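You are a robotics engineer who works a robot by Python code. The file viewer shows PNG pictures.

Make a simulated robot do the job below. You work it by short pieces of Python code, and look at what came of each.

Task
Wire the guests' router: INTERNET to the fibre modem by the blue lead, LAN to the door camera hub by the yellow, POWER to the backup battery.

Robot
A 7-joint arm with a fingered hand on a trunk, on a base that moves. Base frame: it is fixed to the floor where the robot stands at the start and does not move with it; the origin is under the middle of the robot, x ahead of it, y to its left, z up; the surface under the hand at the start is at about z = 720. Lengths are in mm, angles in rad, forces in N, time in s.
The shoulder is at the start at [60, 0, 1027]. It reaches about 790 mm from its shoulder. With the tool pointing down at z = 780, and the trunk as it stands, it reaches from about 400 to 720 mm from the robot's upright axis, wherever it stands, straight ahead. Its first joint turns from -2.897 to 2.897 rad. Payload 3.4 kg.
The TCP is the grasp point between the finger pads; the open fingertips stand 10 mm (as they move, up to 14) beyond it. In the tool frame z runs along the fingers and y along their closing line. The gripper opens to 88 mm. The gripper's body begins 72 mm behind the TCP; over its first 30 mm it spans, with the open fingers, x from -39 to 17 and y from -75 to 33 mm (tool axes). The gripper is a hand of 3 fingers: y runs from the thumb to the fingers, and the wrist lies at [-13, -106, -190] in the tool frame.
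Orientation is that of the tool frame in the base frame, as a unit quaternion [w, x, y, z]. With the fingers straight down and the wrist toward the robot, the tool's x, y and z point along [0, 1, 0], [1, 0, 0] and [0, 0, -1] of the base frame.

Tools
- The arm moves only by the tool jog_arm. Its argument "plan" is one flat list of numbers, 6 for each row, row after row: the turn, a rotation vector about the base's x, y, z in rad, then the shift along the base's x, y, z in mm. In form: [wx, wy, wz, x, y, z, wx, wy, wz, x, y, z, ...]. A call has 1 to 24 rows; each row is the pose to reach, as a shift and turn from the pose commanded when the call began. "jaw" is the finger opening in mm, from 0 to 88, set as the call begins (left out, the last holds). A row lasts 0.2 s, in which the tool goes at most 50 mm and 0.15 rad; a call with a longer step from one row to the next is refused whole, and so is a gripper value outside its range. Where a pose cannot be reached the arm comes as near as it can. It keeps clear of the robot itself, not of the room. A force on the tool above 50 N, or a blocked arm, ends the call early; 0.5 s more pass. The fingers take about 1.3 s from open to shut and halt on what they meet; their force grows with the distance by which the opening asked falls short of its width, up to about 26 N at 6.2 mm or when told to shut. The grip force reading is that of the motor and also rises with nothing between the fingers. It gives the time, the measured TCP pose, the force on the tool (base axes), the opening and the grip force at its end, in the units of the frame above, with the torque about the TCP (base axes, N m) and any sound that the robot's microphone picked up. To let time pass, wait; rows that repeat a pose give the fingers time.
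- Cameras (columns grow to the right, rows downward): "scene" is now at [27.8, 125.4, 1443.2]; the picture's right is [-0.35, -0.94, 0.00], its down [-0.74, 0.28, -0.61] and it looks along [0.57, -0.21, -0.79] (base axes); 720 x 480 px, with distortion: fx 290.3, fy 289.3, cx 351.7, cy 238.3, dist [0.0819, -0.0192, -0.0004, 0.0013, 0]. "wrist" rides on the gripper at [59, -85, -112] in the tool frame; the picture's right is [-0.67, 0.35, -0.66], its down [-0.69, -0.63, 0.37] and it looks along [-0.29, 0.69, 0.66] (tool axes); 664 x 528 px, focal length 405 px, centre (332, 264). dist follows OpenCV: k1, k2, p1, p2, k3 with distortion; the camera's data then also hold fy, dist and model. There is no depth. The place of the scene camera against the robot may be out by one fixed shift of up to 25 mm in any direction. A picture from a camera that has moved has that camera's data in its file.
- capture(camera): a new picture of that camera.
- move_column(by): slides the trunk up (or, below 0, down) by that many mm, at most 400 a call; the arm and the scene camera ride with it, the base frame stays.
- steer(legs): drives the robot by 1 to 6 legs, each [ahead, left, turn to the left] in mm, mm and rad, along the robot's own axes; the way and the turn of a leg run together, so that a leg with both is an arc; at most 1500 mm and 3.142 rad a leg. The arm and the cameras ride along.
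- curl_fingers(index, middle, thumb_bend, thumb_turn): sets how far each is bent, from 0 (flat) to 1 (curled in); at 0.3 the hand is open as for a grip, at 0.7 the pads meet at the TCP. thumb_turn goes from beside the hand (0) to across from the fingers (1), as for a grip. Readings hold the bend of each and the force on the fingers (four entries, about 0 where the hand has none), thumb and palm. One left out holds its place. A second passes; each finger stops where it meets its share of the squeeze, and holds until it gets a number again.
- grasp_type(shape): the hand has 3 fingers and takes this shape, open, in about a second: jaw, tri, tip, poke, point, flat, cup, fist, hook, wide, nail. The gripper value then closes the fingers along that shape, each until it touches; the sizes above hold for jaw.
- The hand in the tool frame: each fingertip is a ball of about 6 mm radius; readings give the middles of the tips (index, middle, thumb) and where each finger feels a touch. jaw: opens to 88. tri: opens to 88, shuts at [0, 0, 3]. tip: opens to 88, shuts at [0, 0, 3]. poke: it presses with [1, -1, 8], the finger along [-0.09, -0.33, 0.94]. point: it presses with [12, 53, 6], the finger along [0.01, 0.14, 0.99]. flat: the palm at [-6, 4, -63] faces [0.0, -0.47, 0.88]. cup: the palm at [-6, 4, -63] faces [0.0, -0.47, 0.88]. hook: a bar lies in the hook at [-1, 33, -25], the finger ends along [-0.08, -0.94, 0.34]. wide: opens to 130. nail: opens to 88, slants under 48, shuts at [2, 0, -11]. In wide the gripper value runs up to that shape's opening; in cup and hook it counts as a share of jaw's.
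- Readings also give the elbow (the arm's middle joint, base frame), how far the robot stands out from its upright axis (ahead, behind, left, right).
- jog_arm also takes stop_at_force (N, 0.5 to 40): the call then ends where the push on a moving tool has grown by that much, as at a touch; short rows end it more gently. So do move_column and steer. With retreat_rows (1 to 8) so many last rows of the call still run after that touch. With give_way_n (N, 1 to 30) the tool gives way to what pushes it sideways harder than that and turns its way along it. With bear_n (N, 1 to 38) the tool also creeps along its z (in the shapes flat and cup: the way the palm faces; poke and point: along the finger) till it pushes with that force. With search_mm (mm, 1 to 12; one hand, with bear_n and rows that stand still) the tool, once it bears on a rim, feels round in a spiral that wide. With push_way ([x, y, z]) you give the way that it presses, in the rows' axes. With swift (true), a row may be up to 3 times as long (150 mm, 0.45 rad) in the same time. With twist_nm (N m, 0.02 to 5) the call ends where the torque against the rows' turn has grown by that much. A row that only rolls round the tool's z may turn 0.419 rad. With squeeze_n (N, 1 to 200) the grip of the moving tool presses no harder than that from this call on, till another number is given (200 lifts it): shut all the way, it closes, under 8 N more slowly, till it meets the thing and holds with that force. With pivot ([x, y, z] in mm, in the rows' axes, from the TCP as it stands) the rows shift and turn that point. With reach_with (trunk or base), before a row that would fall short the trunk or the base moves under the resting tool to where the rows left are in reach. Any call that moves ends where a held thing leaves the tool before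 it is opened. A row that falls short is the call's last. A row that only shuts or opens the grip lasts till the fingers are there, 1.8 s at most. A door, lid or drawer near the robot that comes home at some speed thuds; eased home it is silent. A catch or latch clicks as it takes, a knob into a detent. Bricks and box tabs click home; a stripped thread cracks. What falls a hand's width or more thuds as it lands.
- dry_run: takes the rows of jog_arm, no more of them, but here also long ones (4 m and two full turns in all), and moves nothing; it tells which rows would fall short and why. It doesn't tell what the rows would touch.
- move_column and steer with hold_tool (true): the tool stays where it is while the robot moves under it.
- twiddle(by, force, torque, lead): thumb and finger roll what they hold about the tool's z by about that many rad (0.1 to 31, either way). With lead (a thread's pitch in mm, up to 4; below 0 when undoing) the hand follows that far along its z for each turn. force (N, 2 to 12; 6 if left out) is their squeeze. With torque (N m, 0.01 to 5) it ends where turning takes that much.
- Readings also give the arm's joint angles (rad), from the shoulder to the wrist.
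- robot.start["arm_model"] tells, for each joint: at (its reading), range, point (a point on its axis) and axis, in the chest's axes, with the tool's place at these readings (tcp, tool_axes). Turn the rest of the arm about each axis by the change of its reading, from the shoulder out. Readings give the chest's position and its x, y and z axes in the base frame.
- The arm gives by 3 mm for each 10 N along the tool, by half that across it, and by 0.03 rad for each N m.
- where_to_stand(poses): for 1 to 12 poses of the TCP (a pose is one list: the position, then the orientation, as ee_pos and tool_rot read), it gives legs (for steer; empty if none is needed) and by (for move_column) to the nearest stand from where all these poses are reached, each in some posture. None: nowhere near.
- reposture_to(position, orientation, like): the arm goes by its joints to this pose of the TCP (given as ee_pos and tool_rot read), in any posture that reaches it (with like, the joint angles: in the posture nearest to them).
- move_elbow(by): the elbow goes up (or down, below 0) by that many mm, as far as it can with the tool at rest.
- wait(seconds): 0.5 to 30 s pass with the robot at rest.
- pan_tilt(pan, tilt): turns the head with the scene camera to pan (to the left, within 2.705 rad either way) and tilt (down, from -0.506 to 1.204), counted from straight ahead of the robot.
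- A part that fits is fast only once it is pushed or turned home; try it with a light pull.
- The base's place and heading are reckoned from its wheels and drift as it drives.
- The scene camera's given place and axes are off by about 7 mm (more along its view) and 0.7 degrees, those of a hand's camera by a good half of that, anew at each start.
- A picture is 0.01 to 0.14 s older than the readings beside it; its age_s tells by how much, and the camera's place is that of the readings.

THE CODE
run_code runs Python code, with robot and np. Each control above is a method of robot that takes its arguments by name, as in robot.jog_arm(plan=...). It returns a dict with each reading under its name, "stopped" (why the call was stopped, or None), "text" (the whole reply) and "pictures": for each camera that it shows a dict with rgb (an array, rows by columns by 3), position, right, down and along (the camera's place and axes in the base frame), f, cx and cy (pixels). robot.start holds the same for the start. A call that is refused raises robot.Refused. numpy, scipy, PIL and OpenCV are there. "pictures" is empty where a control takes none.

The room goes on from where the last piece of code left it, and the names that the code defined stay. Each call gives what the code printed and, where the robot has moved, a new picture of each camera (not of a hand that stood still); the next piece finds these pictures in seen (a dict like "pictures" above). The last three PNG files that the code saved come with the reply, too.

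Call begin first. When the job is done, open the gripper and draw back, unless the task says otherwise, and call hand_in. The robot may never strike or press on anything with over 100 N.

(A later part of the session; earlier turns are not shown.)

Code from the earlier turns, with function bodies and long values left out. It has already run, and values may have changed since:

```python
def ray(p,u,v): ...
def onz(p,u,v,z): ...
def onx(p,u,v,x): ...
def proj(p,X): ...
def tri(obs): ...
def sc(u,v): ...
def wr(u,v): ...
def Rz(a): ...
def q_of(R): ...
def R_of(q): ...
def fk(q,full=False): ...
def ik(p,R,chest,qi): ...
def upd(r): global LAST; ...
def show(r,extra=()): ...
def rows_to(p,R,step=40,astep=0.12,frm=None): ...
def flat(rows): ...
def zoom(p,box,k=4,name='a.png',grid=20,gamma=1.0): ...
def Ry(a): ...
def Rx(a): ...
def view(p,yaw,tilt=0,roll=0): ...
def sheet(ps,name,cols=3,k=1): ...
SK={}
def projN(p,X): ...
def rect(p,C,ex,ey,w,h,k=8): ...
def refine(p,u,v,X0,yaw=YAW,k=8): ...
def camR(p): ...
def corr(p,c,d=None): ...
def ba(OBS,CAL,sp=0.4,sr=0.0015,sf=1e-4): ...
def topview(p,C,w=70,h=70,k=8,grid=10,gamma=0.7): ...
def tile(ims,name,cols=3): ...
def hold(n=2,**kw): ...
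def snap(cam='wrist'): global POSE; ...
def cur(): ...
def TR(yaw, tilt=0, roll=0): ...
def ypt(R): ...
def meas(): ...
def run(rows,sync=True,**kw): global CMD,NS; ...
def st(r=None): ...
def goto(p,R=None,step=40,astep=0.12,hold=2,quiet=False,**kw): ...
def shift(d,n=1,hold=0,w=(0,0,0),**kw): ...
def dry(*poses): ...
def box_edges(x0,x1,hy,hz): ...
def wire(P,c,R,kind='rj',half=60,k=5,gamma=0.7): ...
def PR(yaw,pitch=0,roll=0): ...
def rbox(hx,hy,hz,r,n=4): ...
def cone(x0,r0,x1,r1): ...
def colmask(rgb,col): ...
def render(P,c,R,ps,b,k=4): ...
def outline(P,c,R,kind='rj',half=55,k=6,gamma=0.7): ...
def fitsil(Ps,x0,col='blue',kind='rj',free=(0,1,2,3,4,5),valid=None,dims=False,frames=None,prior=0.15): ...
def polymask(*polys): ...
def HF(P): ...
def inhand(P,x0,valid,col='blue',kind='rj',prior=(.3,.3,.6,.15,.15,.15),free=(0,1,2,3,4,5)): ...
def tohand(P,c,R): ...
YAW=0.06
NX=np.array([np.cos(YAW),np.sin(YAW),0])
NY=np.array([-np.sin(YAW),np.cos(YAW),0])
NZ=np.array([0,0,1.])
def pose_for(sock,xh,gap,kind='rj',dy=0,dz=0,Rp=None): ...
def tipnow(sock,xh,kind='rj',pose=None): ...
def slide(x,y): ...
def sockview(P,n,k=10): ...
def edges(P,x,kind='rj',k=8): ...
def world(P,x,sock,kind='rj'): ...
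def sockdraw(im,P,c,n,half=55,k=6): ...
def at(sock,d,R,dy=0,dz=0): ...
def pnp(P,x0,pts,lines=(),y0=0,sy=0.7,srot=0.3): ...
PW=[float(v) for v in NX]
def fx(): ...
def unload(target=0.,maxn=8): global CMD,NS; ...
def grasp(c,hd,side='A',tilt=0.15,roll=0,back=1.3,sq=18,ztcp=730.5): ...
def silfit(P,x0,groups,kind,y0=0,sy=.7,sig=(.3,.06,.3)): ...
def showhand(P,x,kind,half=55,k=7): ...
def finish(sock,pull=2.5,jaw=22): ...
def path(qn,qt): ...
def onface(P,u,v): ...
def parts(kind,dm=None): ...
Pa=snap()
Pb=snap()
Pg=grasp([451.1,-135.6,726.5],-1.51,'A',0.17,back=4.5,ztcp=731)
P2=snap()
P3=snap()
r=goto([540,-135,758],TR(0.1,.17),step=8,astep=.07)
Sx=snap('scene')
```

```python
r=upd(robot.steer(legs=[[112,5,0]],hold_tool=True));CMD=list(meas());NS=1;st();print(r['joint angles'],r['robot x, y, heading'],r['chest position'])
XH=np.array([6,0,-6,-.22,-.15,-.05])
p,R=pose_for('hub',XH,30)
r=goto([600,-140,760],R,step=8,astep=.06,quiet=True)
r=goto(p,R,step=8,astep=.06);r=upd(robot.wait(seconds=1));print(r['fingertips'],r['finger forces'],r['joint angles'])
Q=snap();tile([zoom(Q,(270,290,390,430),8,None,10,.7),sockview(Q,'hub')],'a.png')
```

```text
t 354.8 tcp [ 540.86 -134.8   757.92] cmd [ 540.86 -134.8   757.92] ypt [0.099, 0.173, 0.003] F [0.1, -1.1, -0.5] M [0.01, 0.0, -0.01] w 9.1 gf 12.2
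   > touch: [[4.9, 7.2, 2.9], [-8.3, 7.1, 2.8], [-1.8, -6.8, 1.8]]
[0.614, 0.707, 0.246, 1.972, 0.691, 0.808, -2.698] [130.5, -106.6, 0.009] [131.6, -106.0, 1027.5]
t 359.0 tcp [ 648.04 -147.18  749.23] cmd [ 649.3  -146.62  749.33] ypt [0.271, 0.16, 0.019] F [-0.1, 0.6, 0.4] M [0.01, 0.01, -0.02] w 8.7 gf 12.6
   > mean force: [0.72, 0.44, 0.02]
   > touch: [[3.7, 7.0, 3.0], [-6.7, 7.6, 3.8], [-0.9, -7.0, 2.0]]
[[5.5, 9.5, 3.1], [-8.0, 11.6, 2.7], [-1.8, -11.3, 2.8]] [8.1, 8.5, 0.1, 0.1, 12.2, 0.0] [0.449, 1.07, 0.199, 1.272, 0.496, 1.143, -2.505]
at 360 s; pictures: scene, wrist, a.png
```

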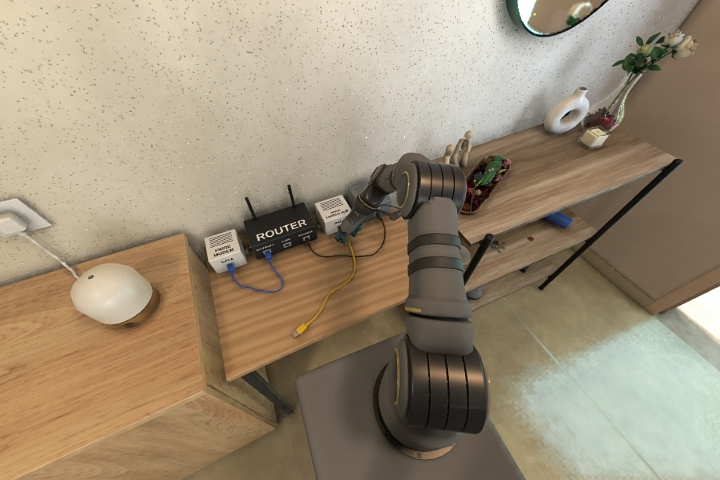

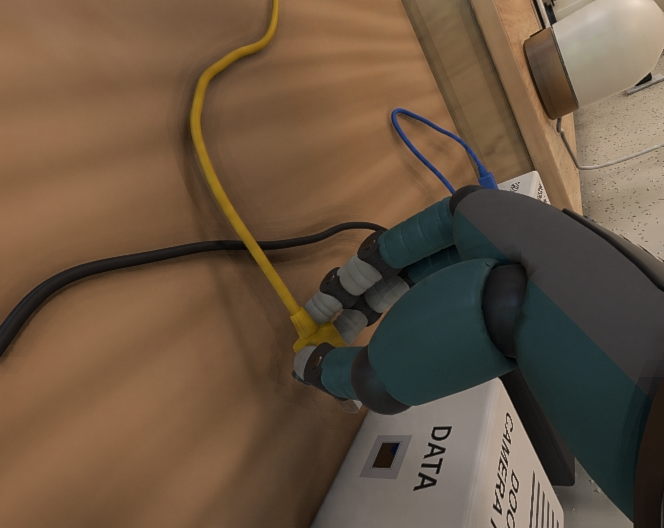

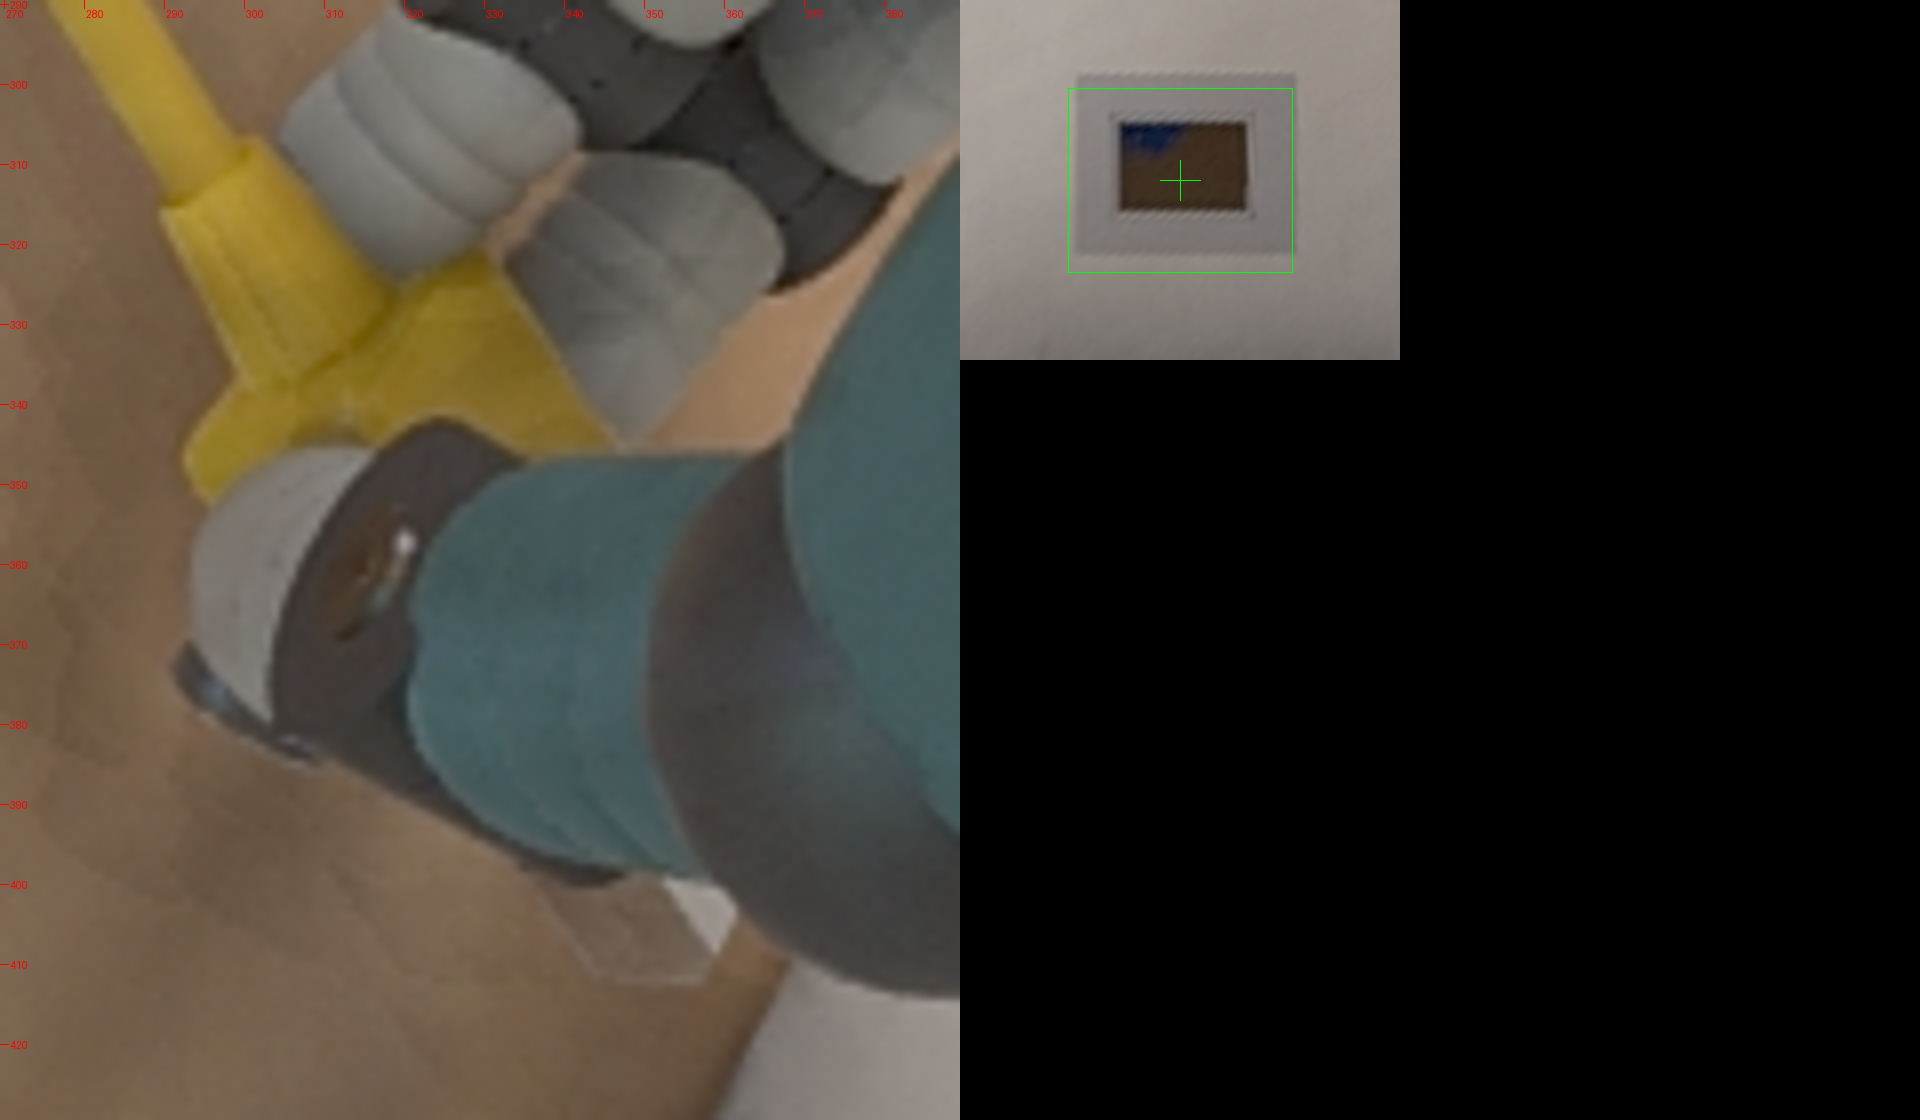

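```python
pts=[((23.3,-5.85,4),(359.3,408.5)),((23.3,-5.85,-4),(343.5,411)),((-11.3,-6.4,-5.7),(292.7,347)),((-11.3,-6.4,5.7),(312.5,341.5)),((-11.3,6.4,5.7),(330,321.8)),((-21.3,0,0),(295.5,311))]
lines=[((0,-5.85,4),(23,-5.85,4),(352.5,399.3)),((0,-5.85,-4),(23,-5.85,-4),(337,400)),((23.3,-5,4),(23.3,5,4),(361.7,403.5)),((0,6.5,5.9),(11,6.5,5.9),(346.3,344.5))]
XH=pnp(Q,[7,0,-6,-.15,-.17,-.03],pts,lines,y0=-0.3,srot=0.1)
u,v,a=refine(Q,*proj(Q,SK['hub']+[0,0,1.4]),SK['hub'],YAW);hb=onface(Q,u,v);print(hb,a,Q['tcp']-CMD[0])
SK['hub']=SK['hub']+0.7*(hb-SK['hub'])
i1=showhand(Q,XH,'rj',70,6)
p,R=pose_for('hub',XH,5);print(p,ypt(R))
r=goto(p,R,step=5,astep=.05);print(tipnow('hub',XH),r['joint angles'])
Q2=snap();print(tipnow('hub',XH,'rj',(Q2['tcp'],Q2['Rt'])));tile([i1,showhand(Q2,XH,'rj',70,6),sockview(Q2,'hub',7)],'a.png',2)
```

```text
pnp [ 7.59 -0.28 -5.44] [-0.163, -0.099, -0.003] res [-0.2  0.8  0.8 -1.1 -0.2 -1.   0.6 -0.1 -1.7 -2.6  1.3  2.6 -0.6 -0.7 -0.5  0.2  0.  -0.1  0.7  0.3]
[ 709.73 -141.48  745.73] 115.359375 [-0.58 -0.37  0.76]
[ 673.51 -144.54  749.99] [0.224, 0.098, -0.013]
t 361.5 tcp [ 672.88 -144.26  751.09] cmd [ 673.35 -144.47  750.27] ypt [0.226, 0.099, -0.014] F [-0.3, 0.5, -0.2] M [-0.01, 0.02, -0.01] w 8.7 gf 13.2
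   > mean force: [0.39, -0.34, 0.04]
   > touch: [[3.7, 6.7, 2.8], [-8.2, 5.9, 3.5], [-1.7, -7.2, 2.4]]
[-5.61  0.36  1.11] [0.374, 1.15, 0.166, 1.084, 0.471, 1.206, -2.344]
[-5.    0.96  0.8 ]
at 362 s; pictures: scene, wrist, a.png
```

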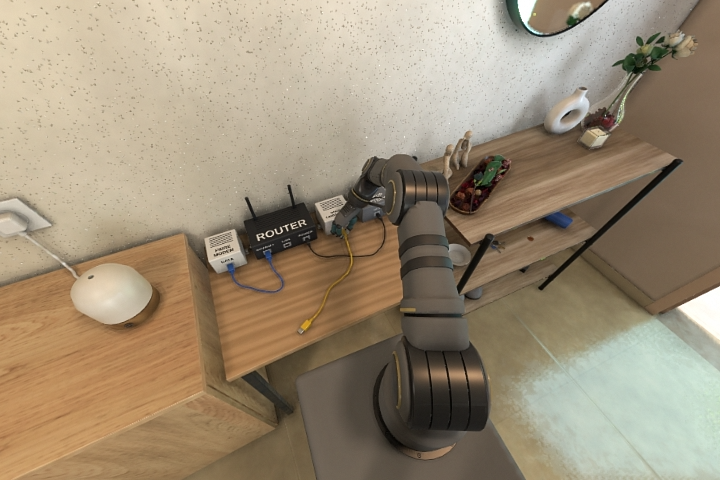

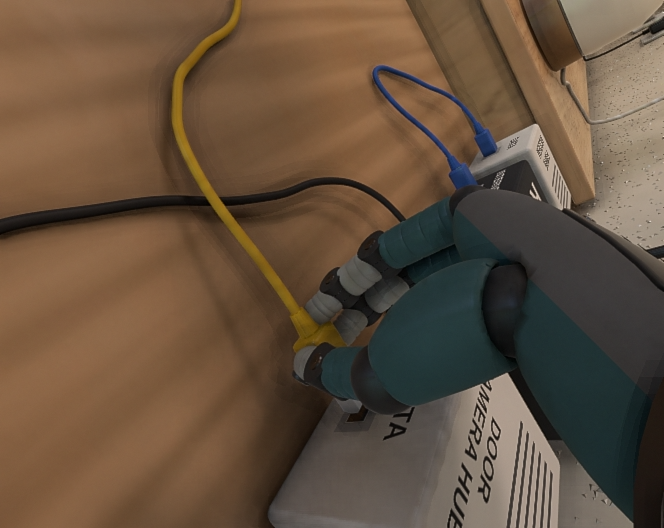

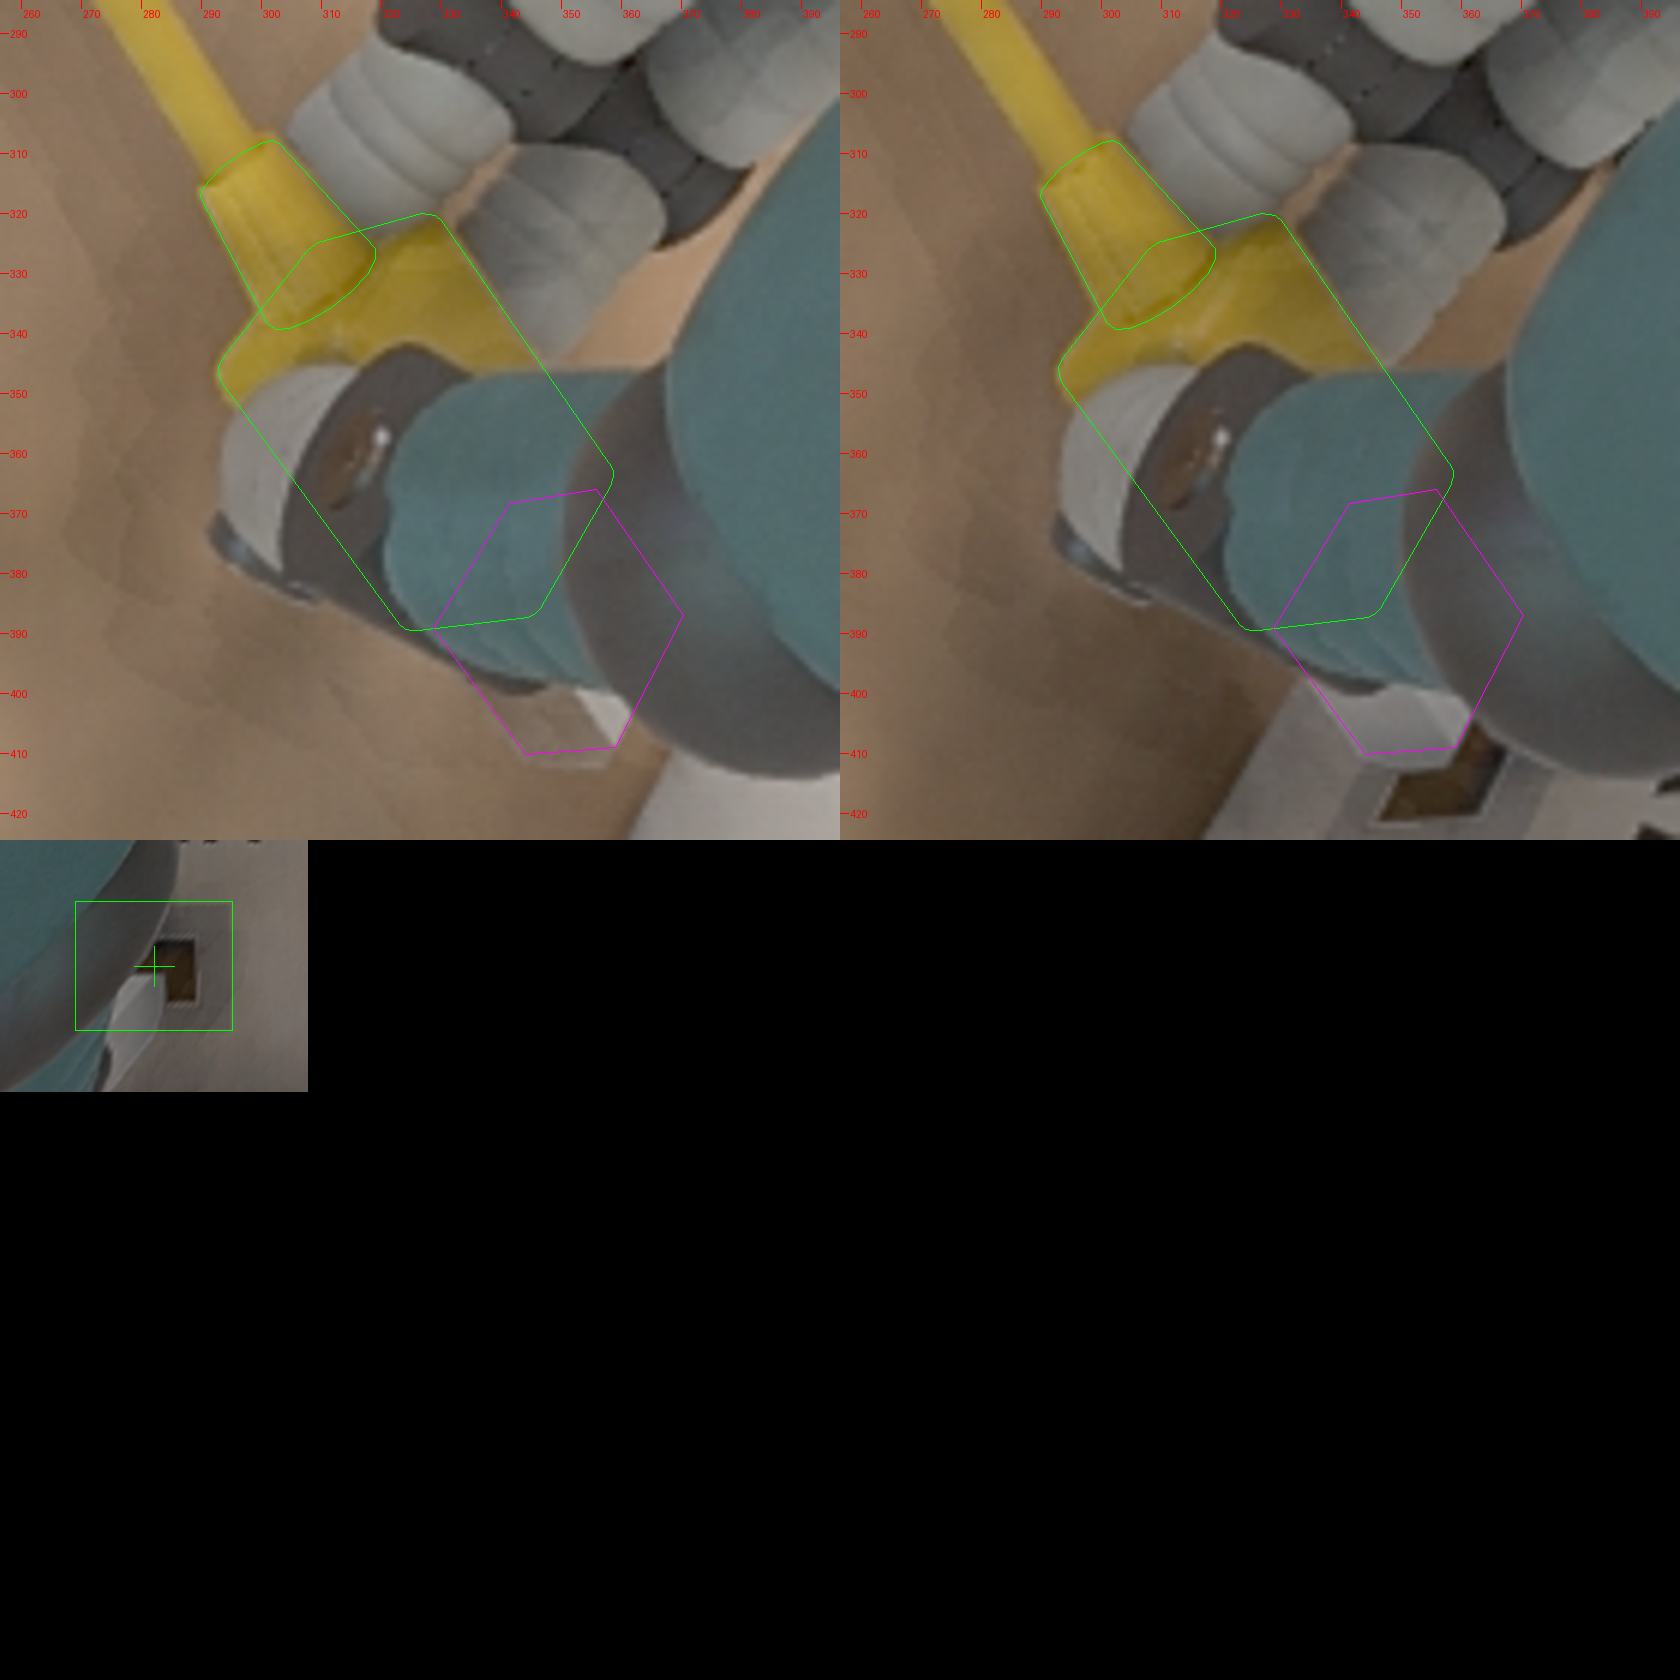

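```python
r=shift(-0.4*NY-1.1*NZ,hold=1)
r=shift(NX*14,n=18,stop_at_force=4)
r=upd(robot.wait(seconds=0.5));st();print(r['fingertips'],tipnow('hub',XH))
Q2=snap();tile([zoom(Q2,(270,290,400,440),6,None,10,.7)],'a.png')
```

```text
t 362.1 tcp [ 674.06 -143.57  748.75] cmd [ 673.51 -144.61  749.08] ypt [0.226, 0.098, -0.014] F [-0.1, 0.4, -1.1] M [-0.01, 0.0, 0.01] w 8.7 gf 12.5
   > touch: [[4.1, 7.0, 2.7], [-8.3, 7.3, 3.0], [-2.3, -7.2, 1.8]]
t 364.7 tcp [ 678.84 -144.07  748.68] cmd [ 678.84 -144.07  748.68] ypt [0.223, 0.099, -0.012] F [-2.5, -1.0, 0.5] M [-0.01, -0.03, 0.01] w 8.3 gf 18.2
   > touch: [[4.7, 7.0, 2.1], [-7.0, 6.8, 3.4], [-2.2, -6.6, 2.6]]
   > stopped in row 10: the force on the tool changed by as much as was asked; the commanded pose now lies on the row's line, as far along as the tool got
t 365.2 tcp [ 678.8  -144.    748.73] cmd [ 678.84 -144.07  748.68] ypt [0.224, 0.099, -0.012] F [-2.9, -0.3, -0.1] M [0.01, 0.0, -0.02] w 8.3 gf 18.0
   > mean force: [-2.2, -0.89, 0.19]
   > touch: [[4.3, 7.3, 2.9], [-7.3, 6.7, 3.3], [-2.4, -7.6, 2.3]]
[[5.5, 9.5, 3.1], [-7.2, 9.6, 2.8], [-1.8, -11.3, 2.8]] [ 0.32  0.22 -1.25]
at 365 s; pictures: scene, wrist, a.png
```

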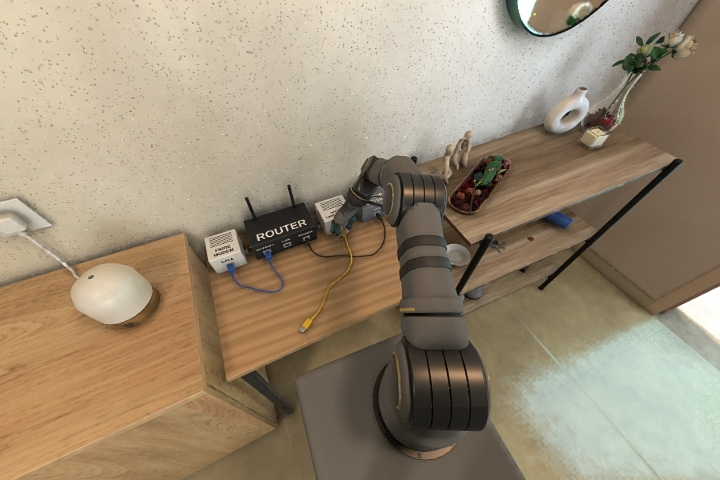

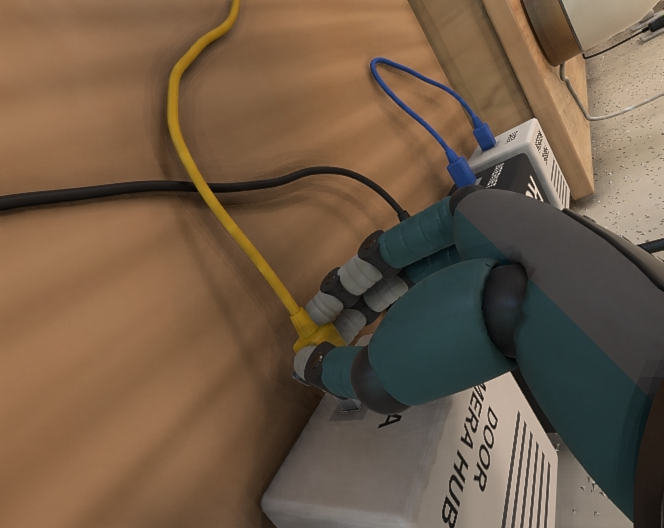

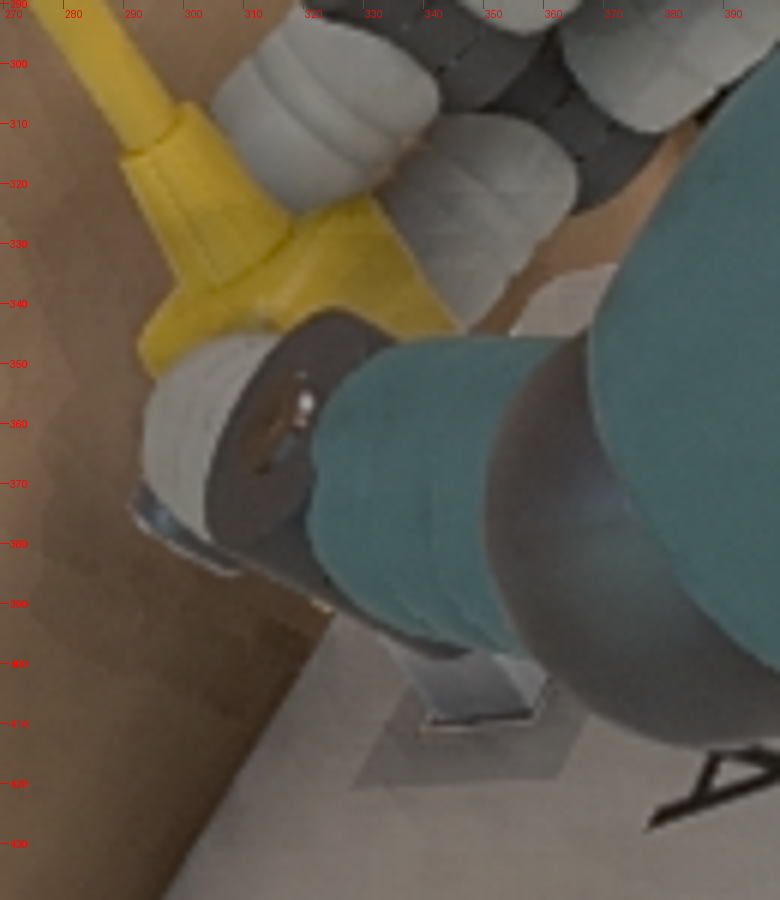

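```python
r=run([np.zeros(6)]*4,bear_n=12,search_mm=2.5,push_way=PW);st();print(r['fingertips'],r['finger forces'],tipnow('hub',XH))
Q2=snap();tile([zoom(Q2,(270,290,400,440),6,None,10,.7)],'a.png')
```

```text
t 370.6 tcp [ 686.73 -142.22  751.09] cmd [ 686.73 -142.22  751.09] ypt [0.224, 0.066, 0.022] F [-4.5, 0.0, 0.3] M [-0.01, 0.03, -0.02] w 8.1 gf 17.6
   > mean force: [-6.91, -0.68, 0.46]
   > touch: [[6.2, 6.5, 2.2], [-4.8, 7.2, 2.6], [1.0, -7.3, 2.4]]
   > the tool went since the first touch: [7.3, 1.3, 1.4]
   > stopped in row 4: it sank and bears again, or is held from two sides; the commanded pose is now the measured one
[[6.9, 9.5, 2.7], [-6.8, 9.8, 3.3], [0.9, -11.0, 2.2]] [11.0, 11.6, 0.0, 0.1, 17.8, 0.0] [ 8.14  1.77 -0.05]
at 371 s; pictures: scene, wrist, a.png
```

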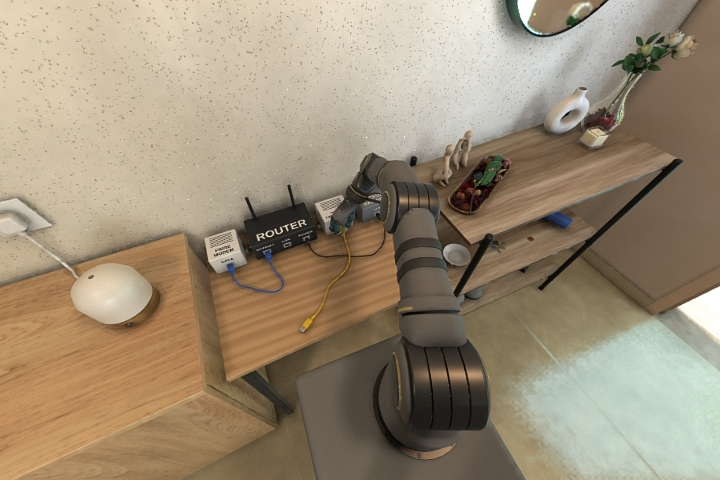

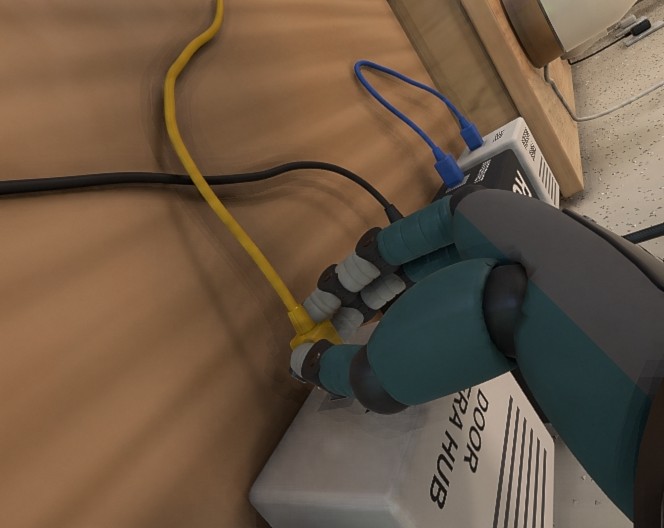

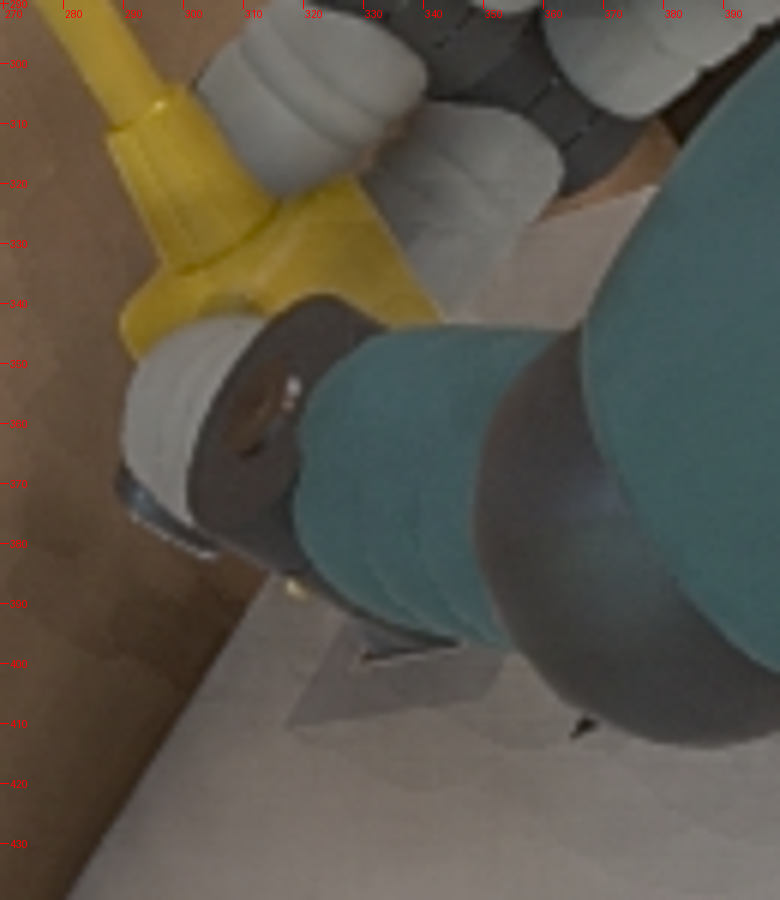

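```python
r=run([np.zeros(6)]*20,bear_n=21,push_way=PW);st();print(r['fingertips'],r['finger forces'],tipnow('hub',XH))
Q2=snap();tile([zoom(Q2,(270,290,400,440),6,None,10,.7)],'a.png')
```

```text
t 374.9 tcp [ 693.62 -142.79  749.13] cmd [ 693.62 -142.79  749.13] ypt [0.232, 0.056, 0.023] F [-20.9, -2.4, 1.4] M [0.04, 0.06, 0.14] w 7.0 gf 18.1
   > mean force: [-16.43, -2.03, 1.51]
   > touch: [[6.8, 9.4, 3.8], [-6.3, 7.9, 4.5], [1.9, -5.8, 1.5]]
   > heard: snap
[[8.2, 11.0, 3.5], [-5.8, 11.5, 3.9], [3.7, -8.2, 3.0]] [18.1, 9.6, 0.0, 0.0, 16.0, 0.1] [14.91  1.04 -2.31]
at 375 s; pictures: scene, wrist, a.png
```

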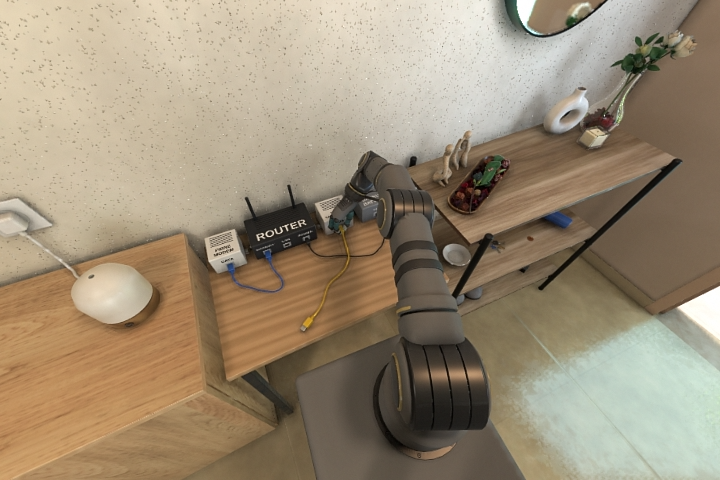

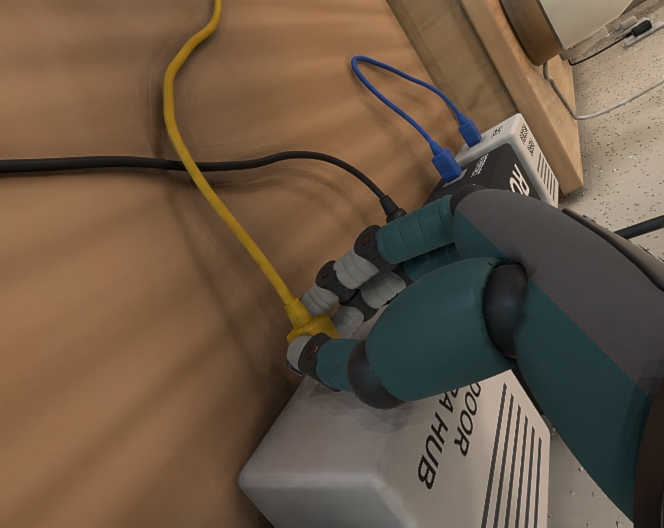

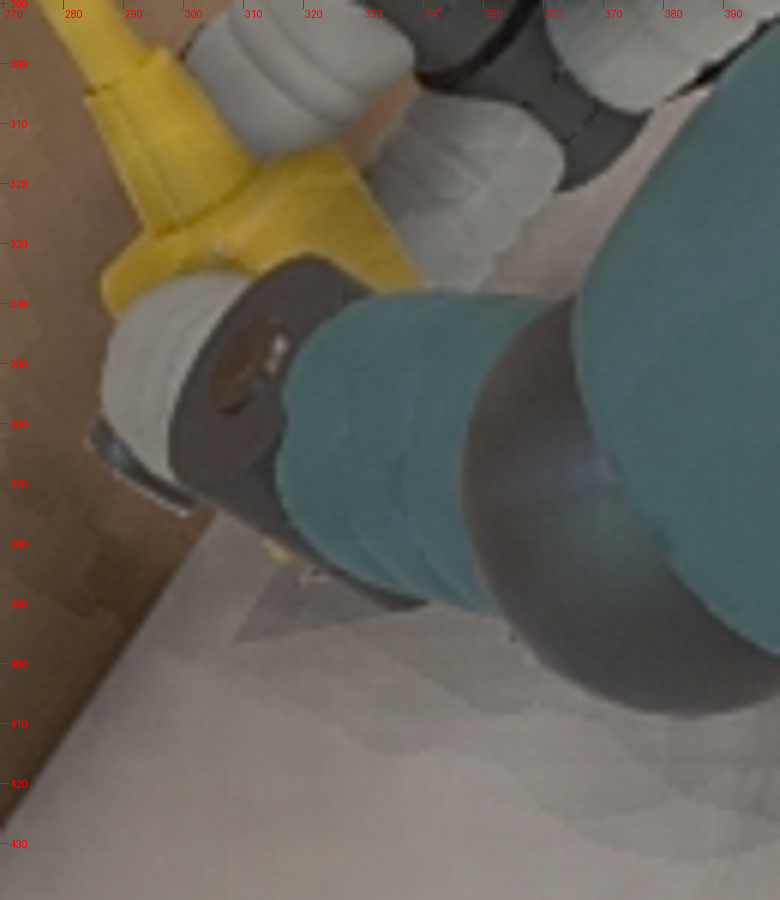

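```python
finish('hub',3.0,24)
r=goto(SK['hub']+[-28,-28,50],TR(-0.1,0.15),step=10);Q3=snap()
tile([outline(Q3,SK['hub']-12*NX,Rz(YAW),'rj',55,7)],'a.png')
r=goto([620,-100,820],TR(-0.3,0.0),step=20);print(r['joint angles'])
Sx=snap('scene');g=onz(Sx,306,325,727);print(g);zoom(Sx,(260,260,380,360),8,'b.png',10)
ch=np.array(r['chest position'])
for hd in (2.2,2.4):
    print(ik(np.array([455,10,731]),TR(hd-np.pi,-.15),ch,np.array(r['joint angles'])))
print(dry(([520,-20,800],TR(-.6,-.1)),([460,10,780],TR(-.85,-.15)),([455,10,731],TR(-.85,-.15)),([520,20,755],TR(-1.4,-.15)),([600,25,755],TR(-2.3,-.15)),([685,28,748],TR(-3.08,-.15))))
```

```text
F [-20.85  -3.22   1.67] tcp [ 693.62 -142.74  749.13] 
   F [-10.6   -3.32   1.12] tcp [ 692.71 -142.38  749.58] 
   F [-3.39 -2.96  0.89] tcp [ 691.45 -142.42  749.41] 
   F [ 3.3  -2.07  0.5 ] tcp [ 689.87 -142.98  749.66] 
t 379.4 tcp [ 689.98 -142.72  749.91] cmd [ 689.21 -141.89  749.41] ypt [0.224, 0.067, 0.019] F [2.0, -2.6, -0.1] M [-0.01, -0.01, 0.01] w 7.4 gf 18.3
   > touch: [[5.8, 6.7, 3.7], [-6.4, 6.8, 2.4], [-0.5, -7.7, 2.3]]
t 381.0 tcp [ 689.78 -140.31  748.63] cmd [ 689.21 -141.89  749.41] ypt [0.225, 0.065, 0.018] F [0.7, 0.3, 0.2] M [-0.02, 0.04, -0.03] w 26.9 gf 0.2
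   > mean force: [0.48, -0.68, 0.02]
t 381.9 tcp [ 687.17 -140.97  749.89] cmd [ 685.22 -142.13  749.41] ypt [0.226, 0.066, 0.019] F [-0.1, -0.6, -0.4] M [-0.04, -0.01, -0.02] w 26.9 gf 0.0
t 383.6 tcp [ 665.01 -144.55  793.02] cmd [ 664.13 -144.    792.22] ypt [0.225, 0.067, 0.02] F [0.5, 0.0, -0.2] M [0.01, 0.0, 0.02] w 26.9 gf 0.1
   > mean force: [-0.04, 0.22, 0.04]
t 384.9 tcp [ 680.85 -169.97  795.3 ] cmd [ 681.43 -169.59  795.32] ypt [-0.102, 0.146, 0.0] F [-0.2, 0.4, -0.1] M [0.01, -0.02, 0.0] w 26.9 gf 0.0
   > mean force: [0.66, -0.04, 0.12]
t 386.5 tcp [619.68 -99.   818.78] cmd [619.92 -99.75 819.7 ] ypt [-0.299, 0.003, -0.002] F [0.2, 0.5, 0.2] M [0.02, -0.03, -0.02] w 26.9 gf 0.0
   > mean force: [-0.37, 0.4, -0.25]
[0.431, 0.663, 0.229, 1.747, 0.705, 0.84, -2.025]
[454.5   32.76 727.  ]
(array([ 0.07,  0.59,  0.15,  2.56,  2.44,  0.6 , -2.99]), np.float64(2.640901049283805))
(array([ 0.01,  0.59,  0.05,  2.5 ,  2.12,  0.61, -2.85]), np.float64(0.0032620372220543096))
would fall short: row 2 (row 2: joint 4 at its end (1 is at the shoulder); short by 5.0 mm and 0.017 rad; another posture of the arm reaches the last pose; with reach_with the robot looks for a place from which the rows are in reach)
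fingertips at the last pose, as now bent (base frame): [[693.0, 10.0, 746.0], [679.0, 9.0, 744.0], [684.0, 47.0, 746.0]]
at 386 s; pictures: scene, wrist, a.png, b.png
```

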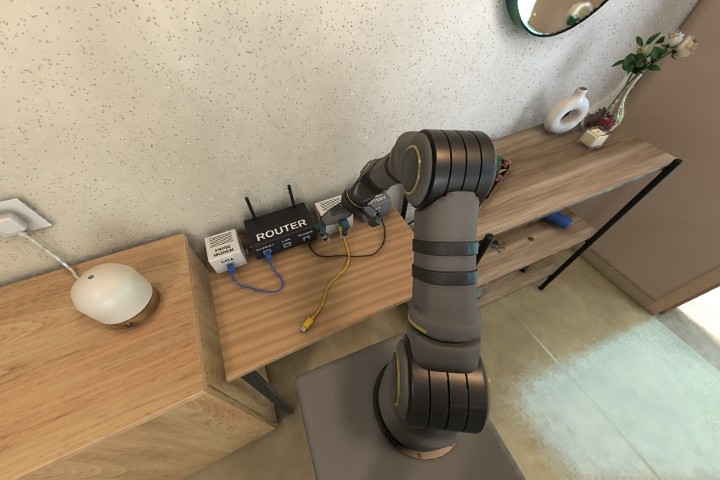

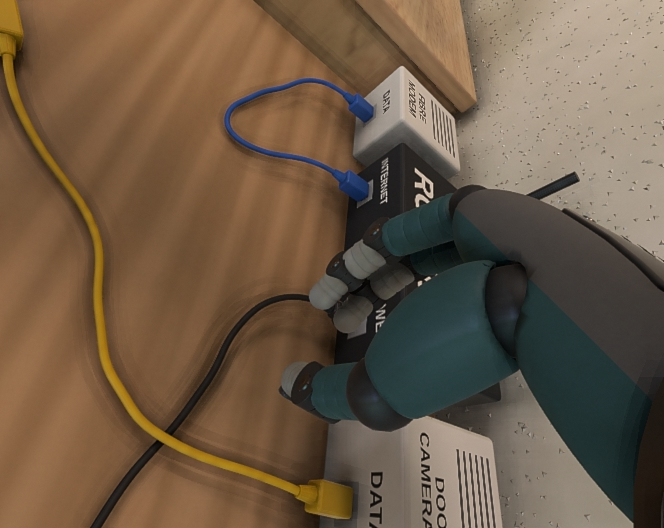

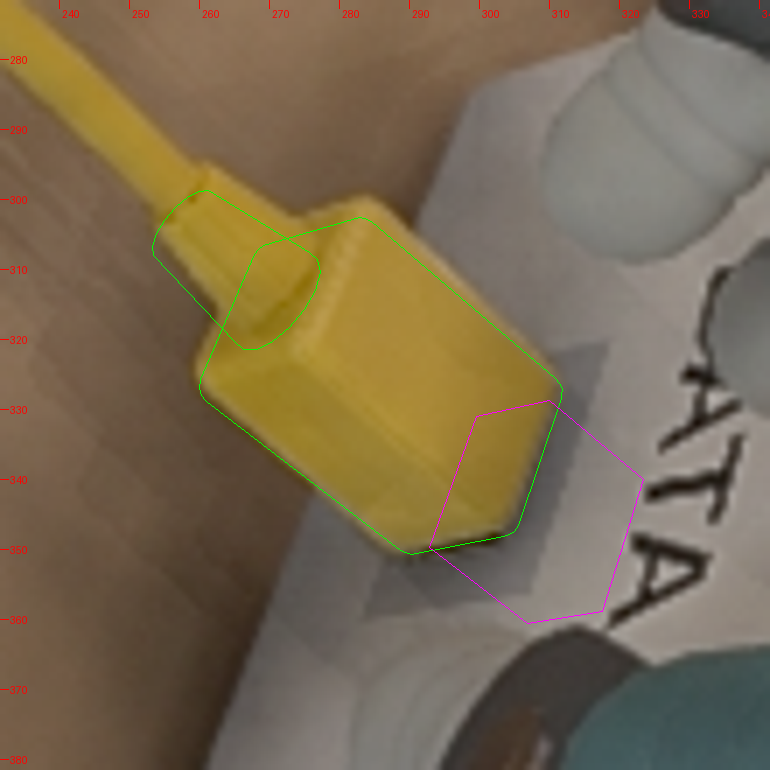

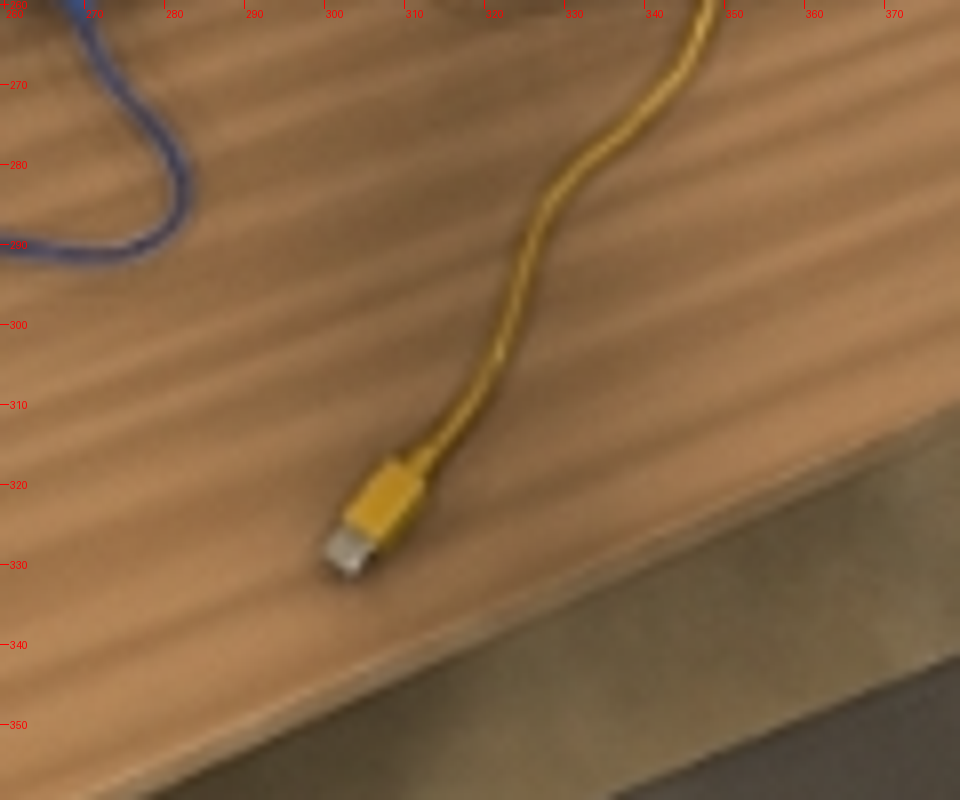

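```python
r=goto([600,-40,830],TR(-0.7,0.0),step=20,quiet=True)
r=upd(robot.steer(legs=[[-115,30,0]]));CMD=list(meas());NS=1;st();print(r['joint angles'],r['robot x, y, heading'],r['chest position'])
r=hold(2,jaw=23)
r=goto([480,25,790],TR(-0.6,-0.05),step=20);Pa=snap();print(r['joint angles'])
r=goto([475,20,775],TR(-1.0,-0.15),step=20);Pb=snap();print(r['joint angles'])
tile([topview(P,[455,28,732.5],90,90,8) for P in (Pa,Pb)],'a.png')
print(dry(([455,28,731],TR(-.95,-.15)),([500,28,755],TR(-1.3,-.15)),([540,28,755],TR(-2.0,-.15)),([560,28,755],TR(-2.6,-.15)),([570,28,755],TR(-3.0,-.15))))
```

```text
t 389.2 tcp [487.45 -11.93 829.99] cmd [487.45 -11.93 829.99] ypt [-0.703, 0.003, -0.001] F [0.9, 0.9, -0.1] M [0.01, 0.02, 0.01] w 26.9 gf 0.0
[0.389, 0.454, 0.342, 2.079, 1.018, 0.44, -1.871] [20.0, -77.4, 0.01] [18.0, -76.9, 1026.8]
t 391.4 tcp [481.57  25.16 792.97] cmd [480.79  25.08 791.48] ypt [-0.598, -0.053, 0.003] F [-0.3, 0.1, -0.2] M [0.0, 0.02, -0.01] w 24.4 gf 0.1
   > mean force: [0.22, 0.32, -0.4]
[0.353, 0.609, 0.386, 2.019, 1.014, 0.421, -1.932]
t 392.7 tcp [474.21  18.96 774.16] cmd [474.74  19.65 774.72] ypt [-1.002, -0.151, -0.006] F [0.9, -0.5, 0.4] M [0.01, -0.02, 0.02] w 24.4 gf 0.1
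   > mean force: [0.15, -0.32, 0.29]
[0.586, 0.682, 0.628, 2.145, 1.663, 0.127, -2.306]
every row is in reach
fingertips at the last pose, as now bent (base frame): [[579.0, 11.0, 752.0], [565.0, 9.0, 749.0], [567.0, 44.0, 752.0]]
at 393 s; pictures: scene, wrist, a.png
```

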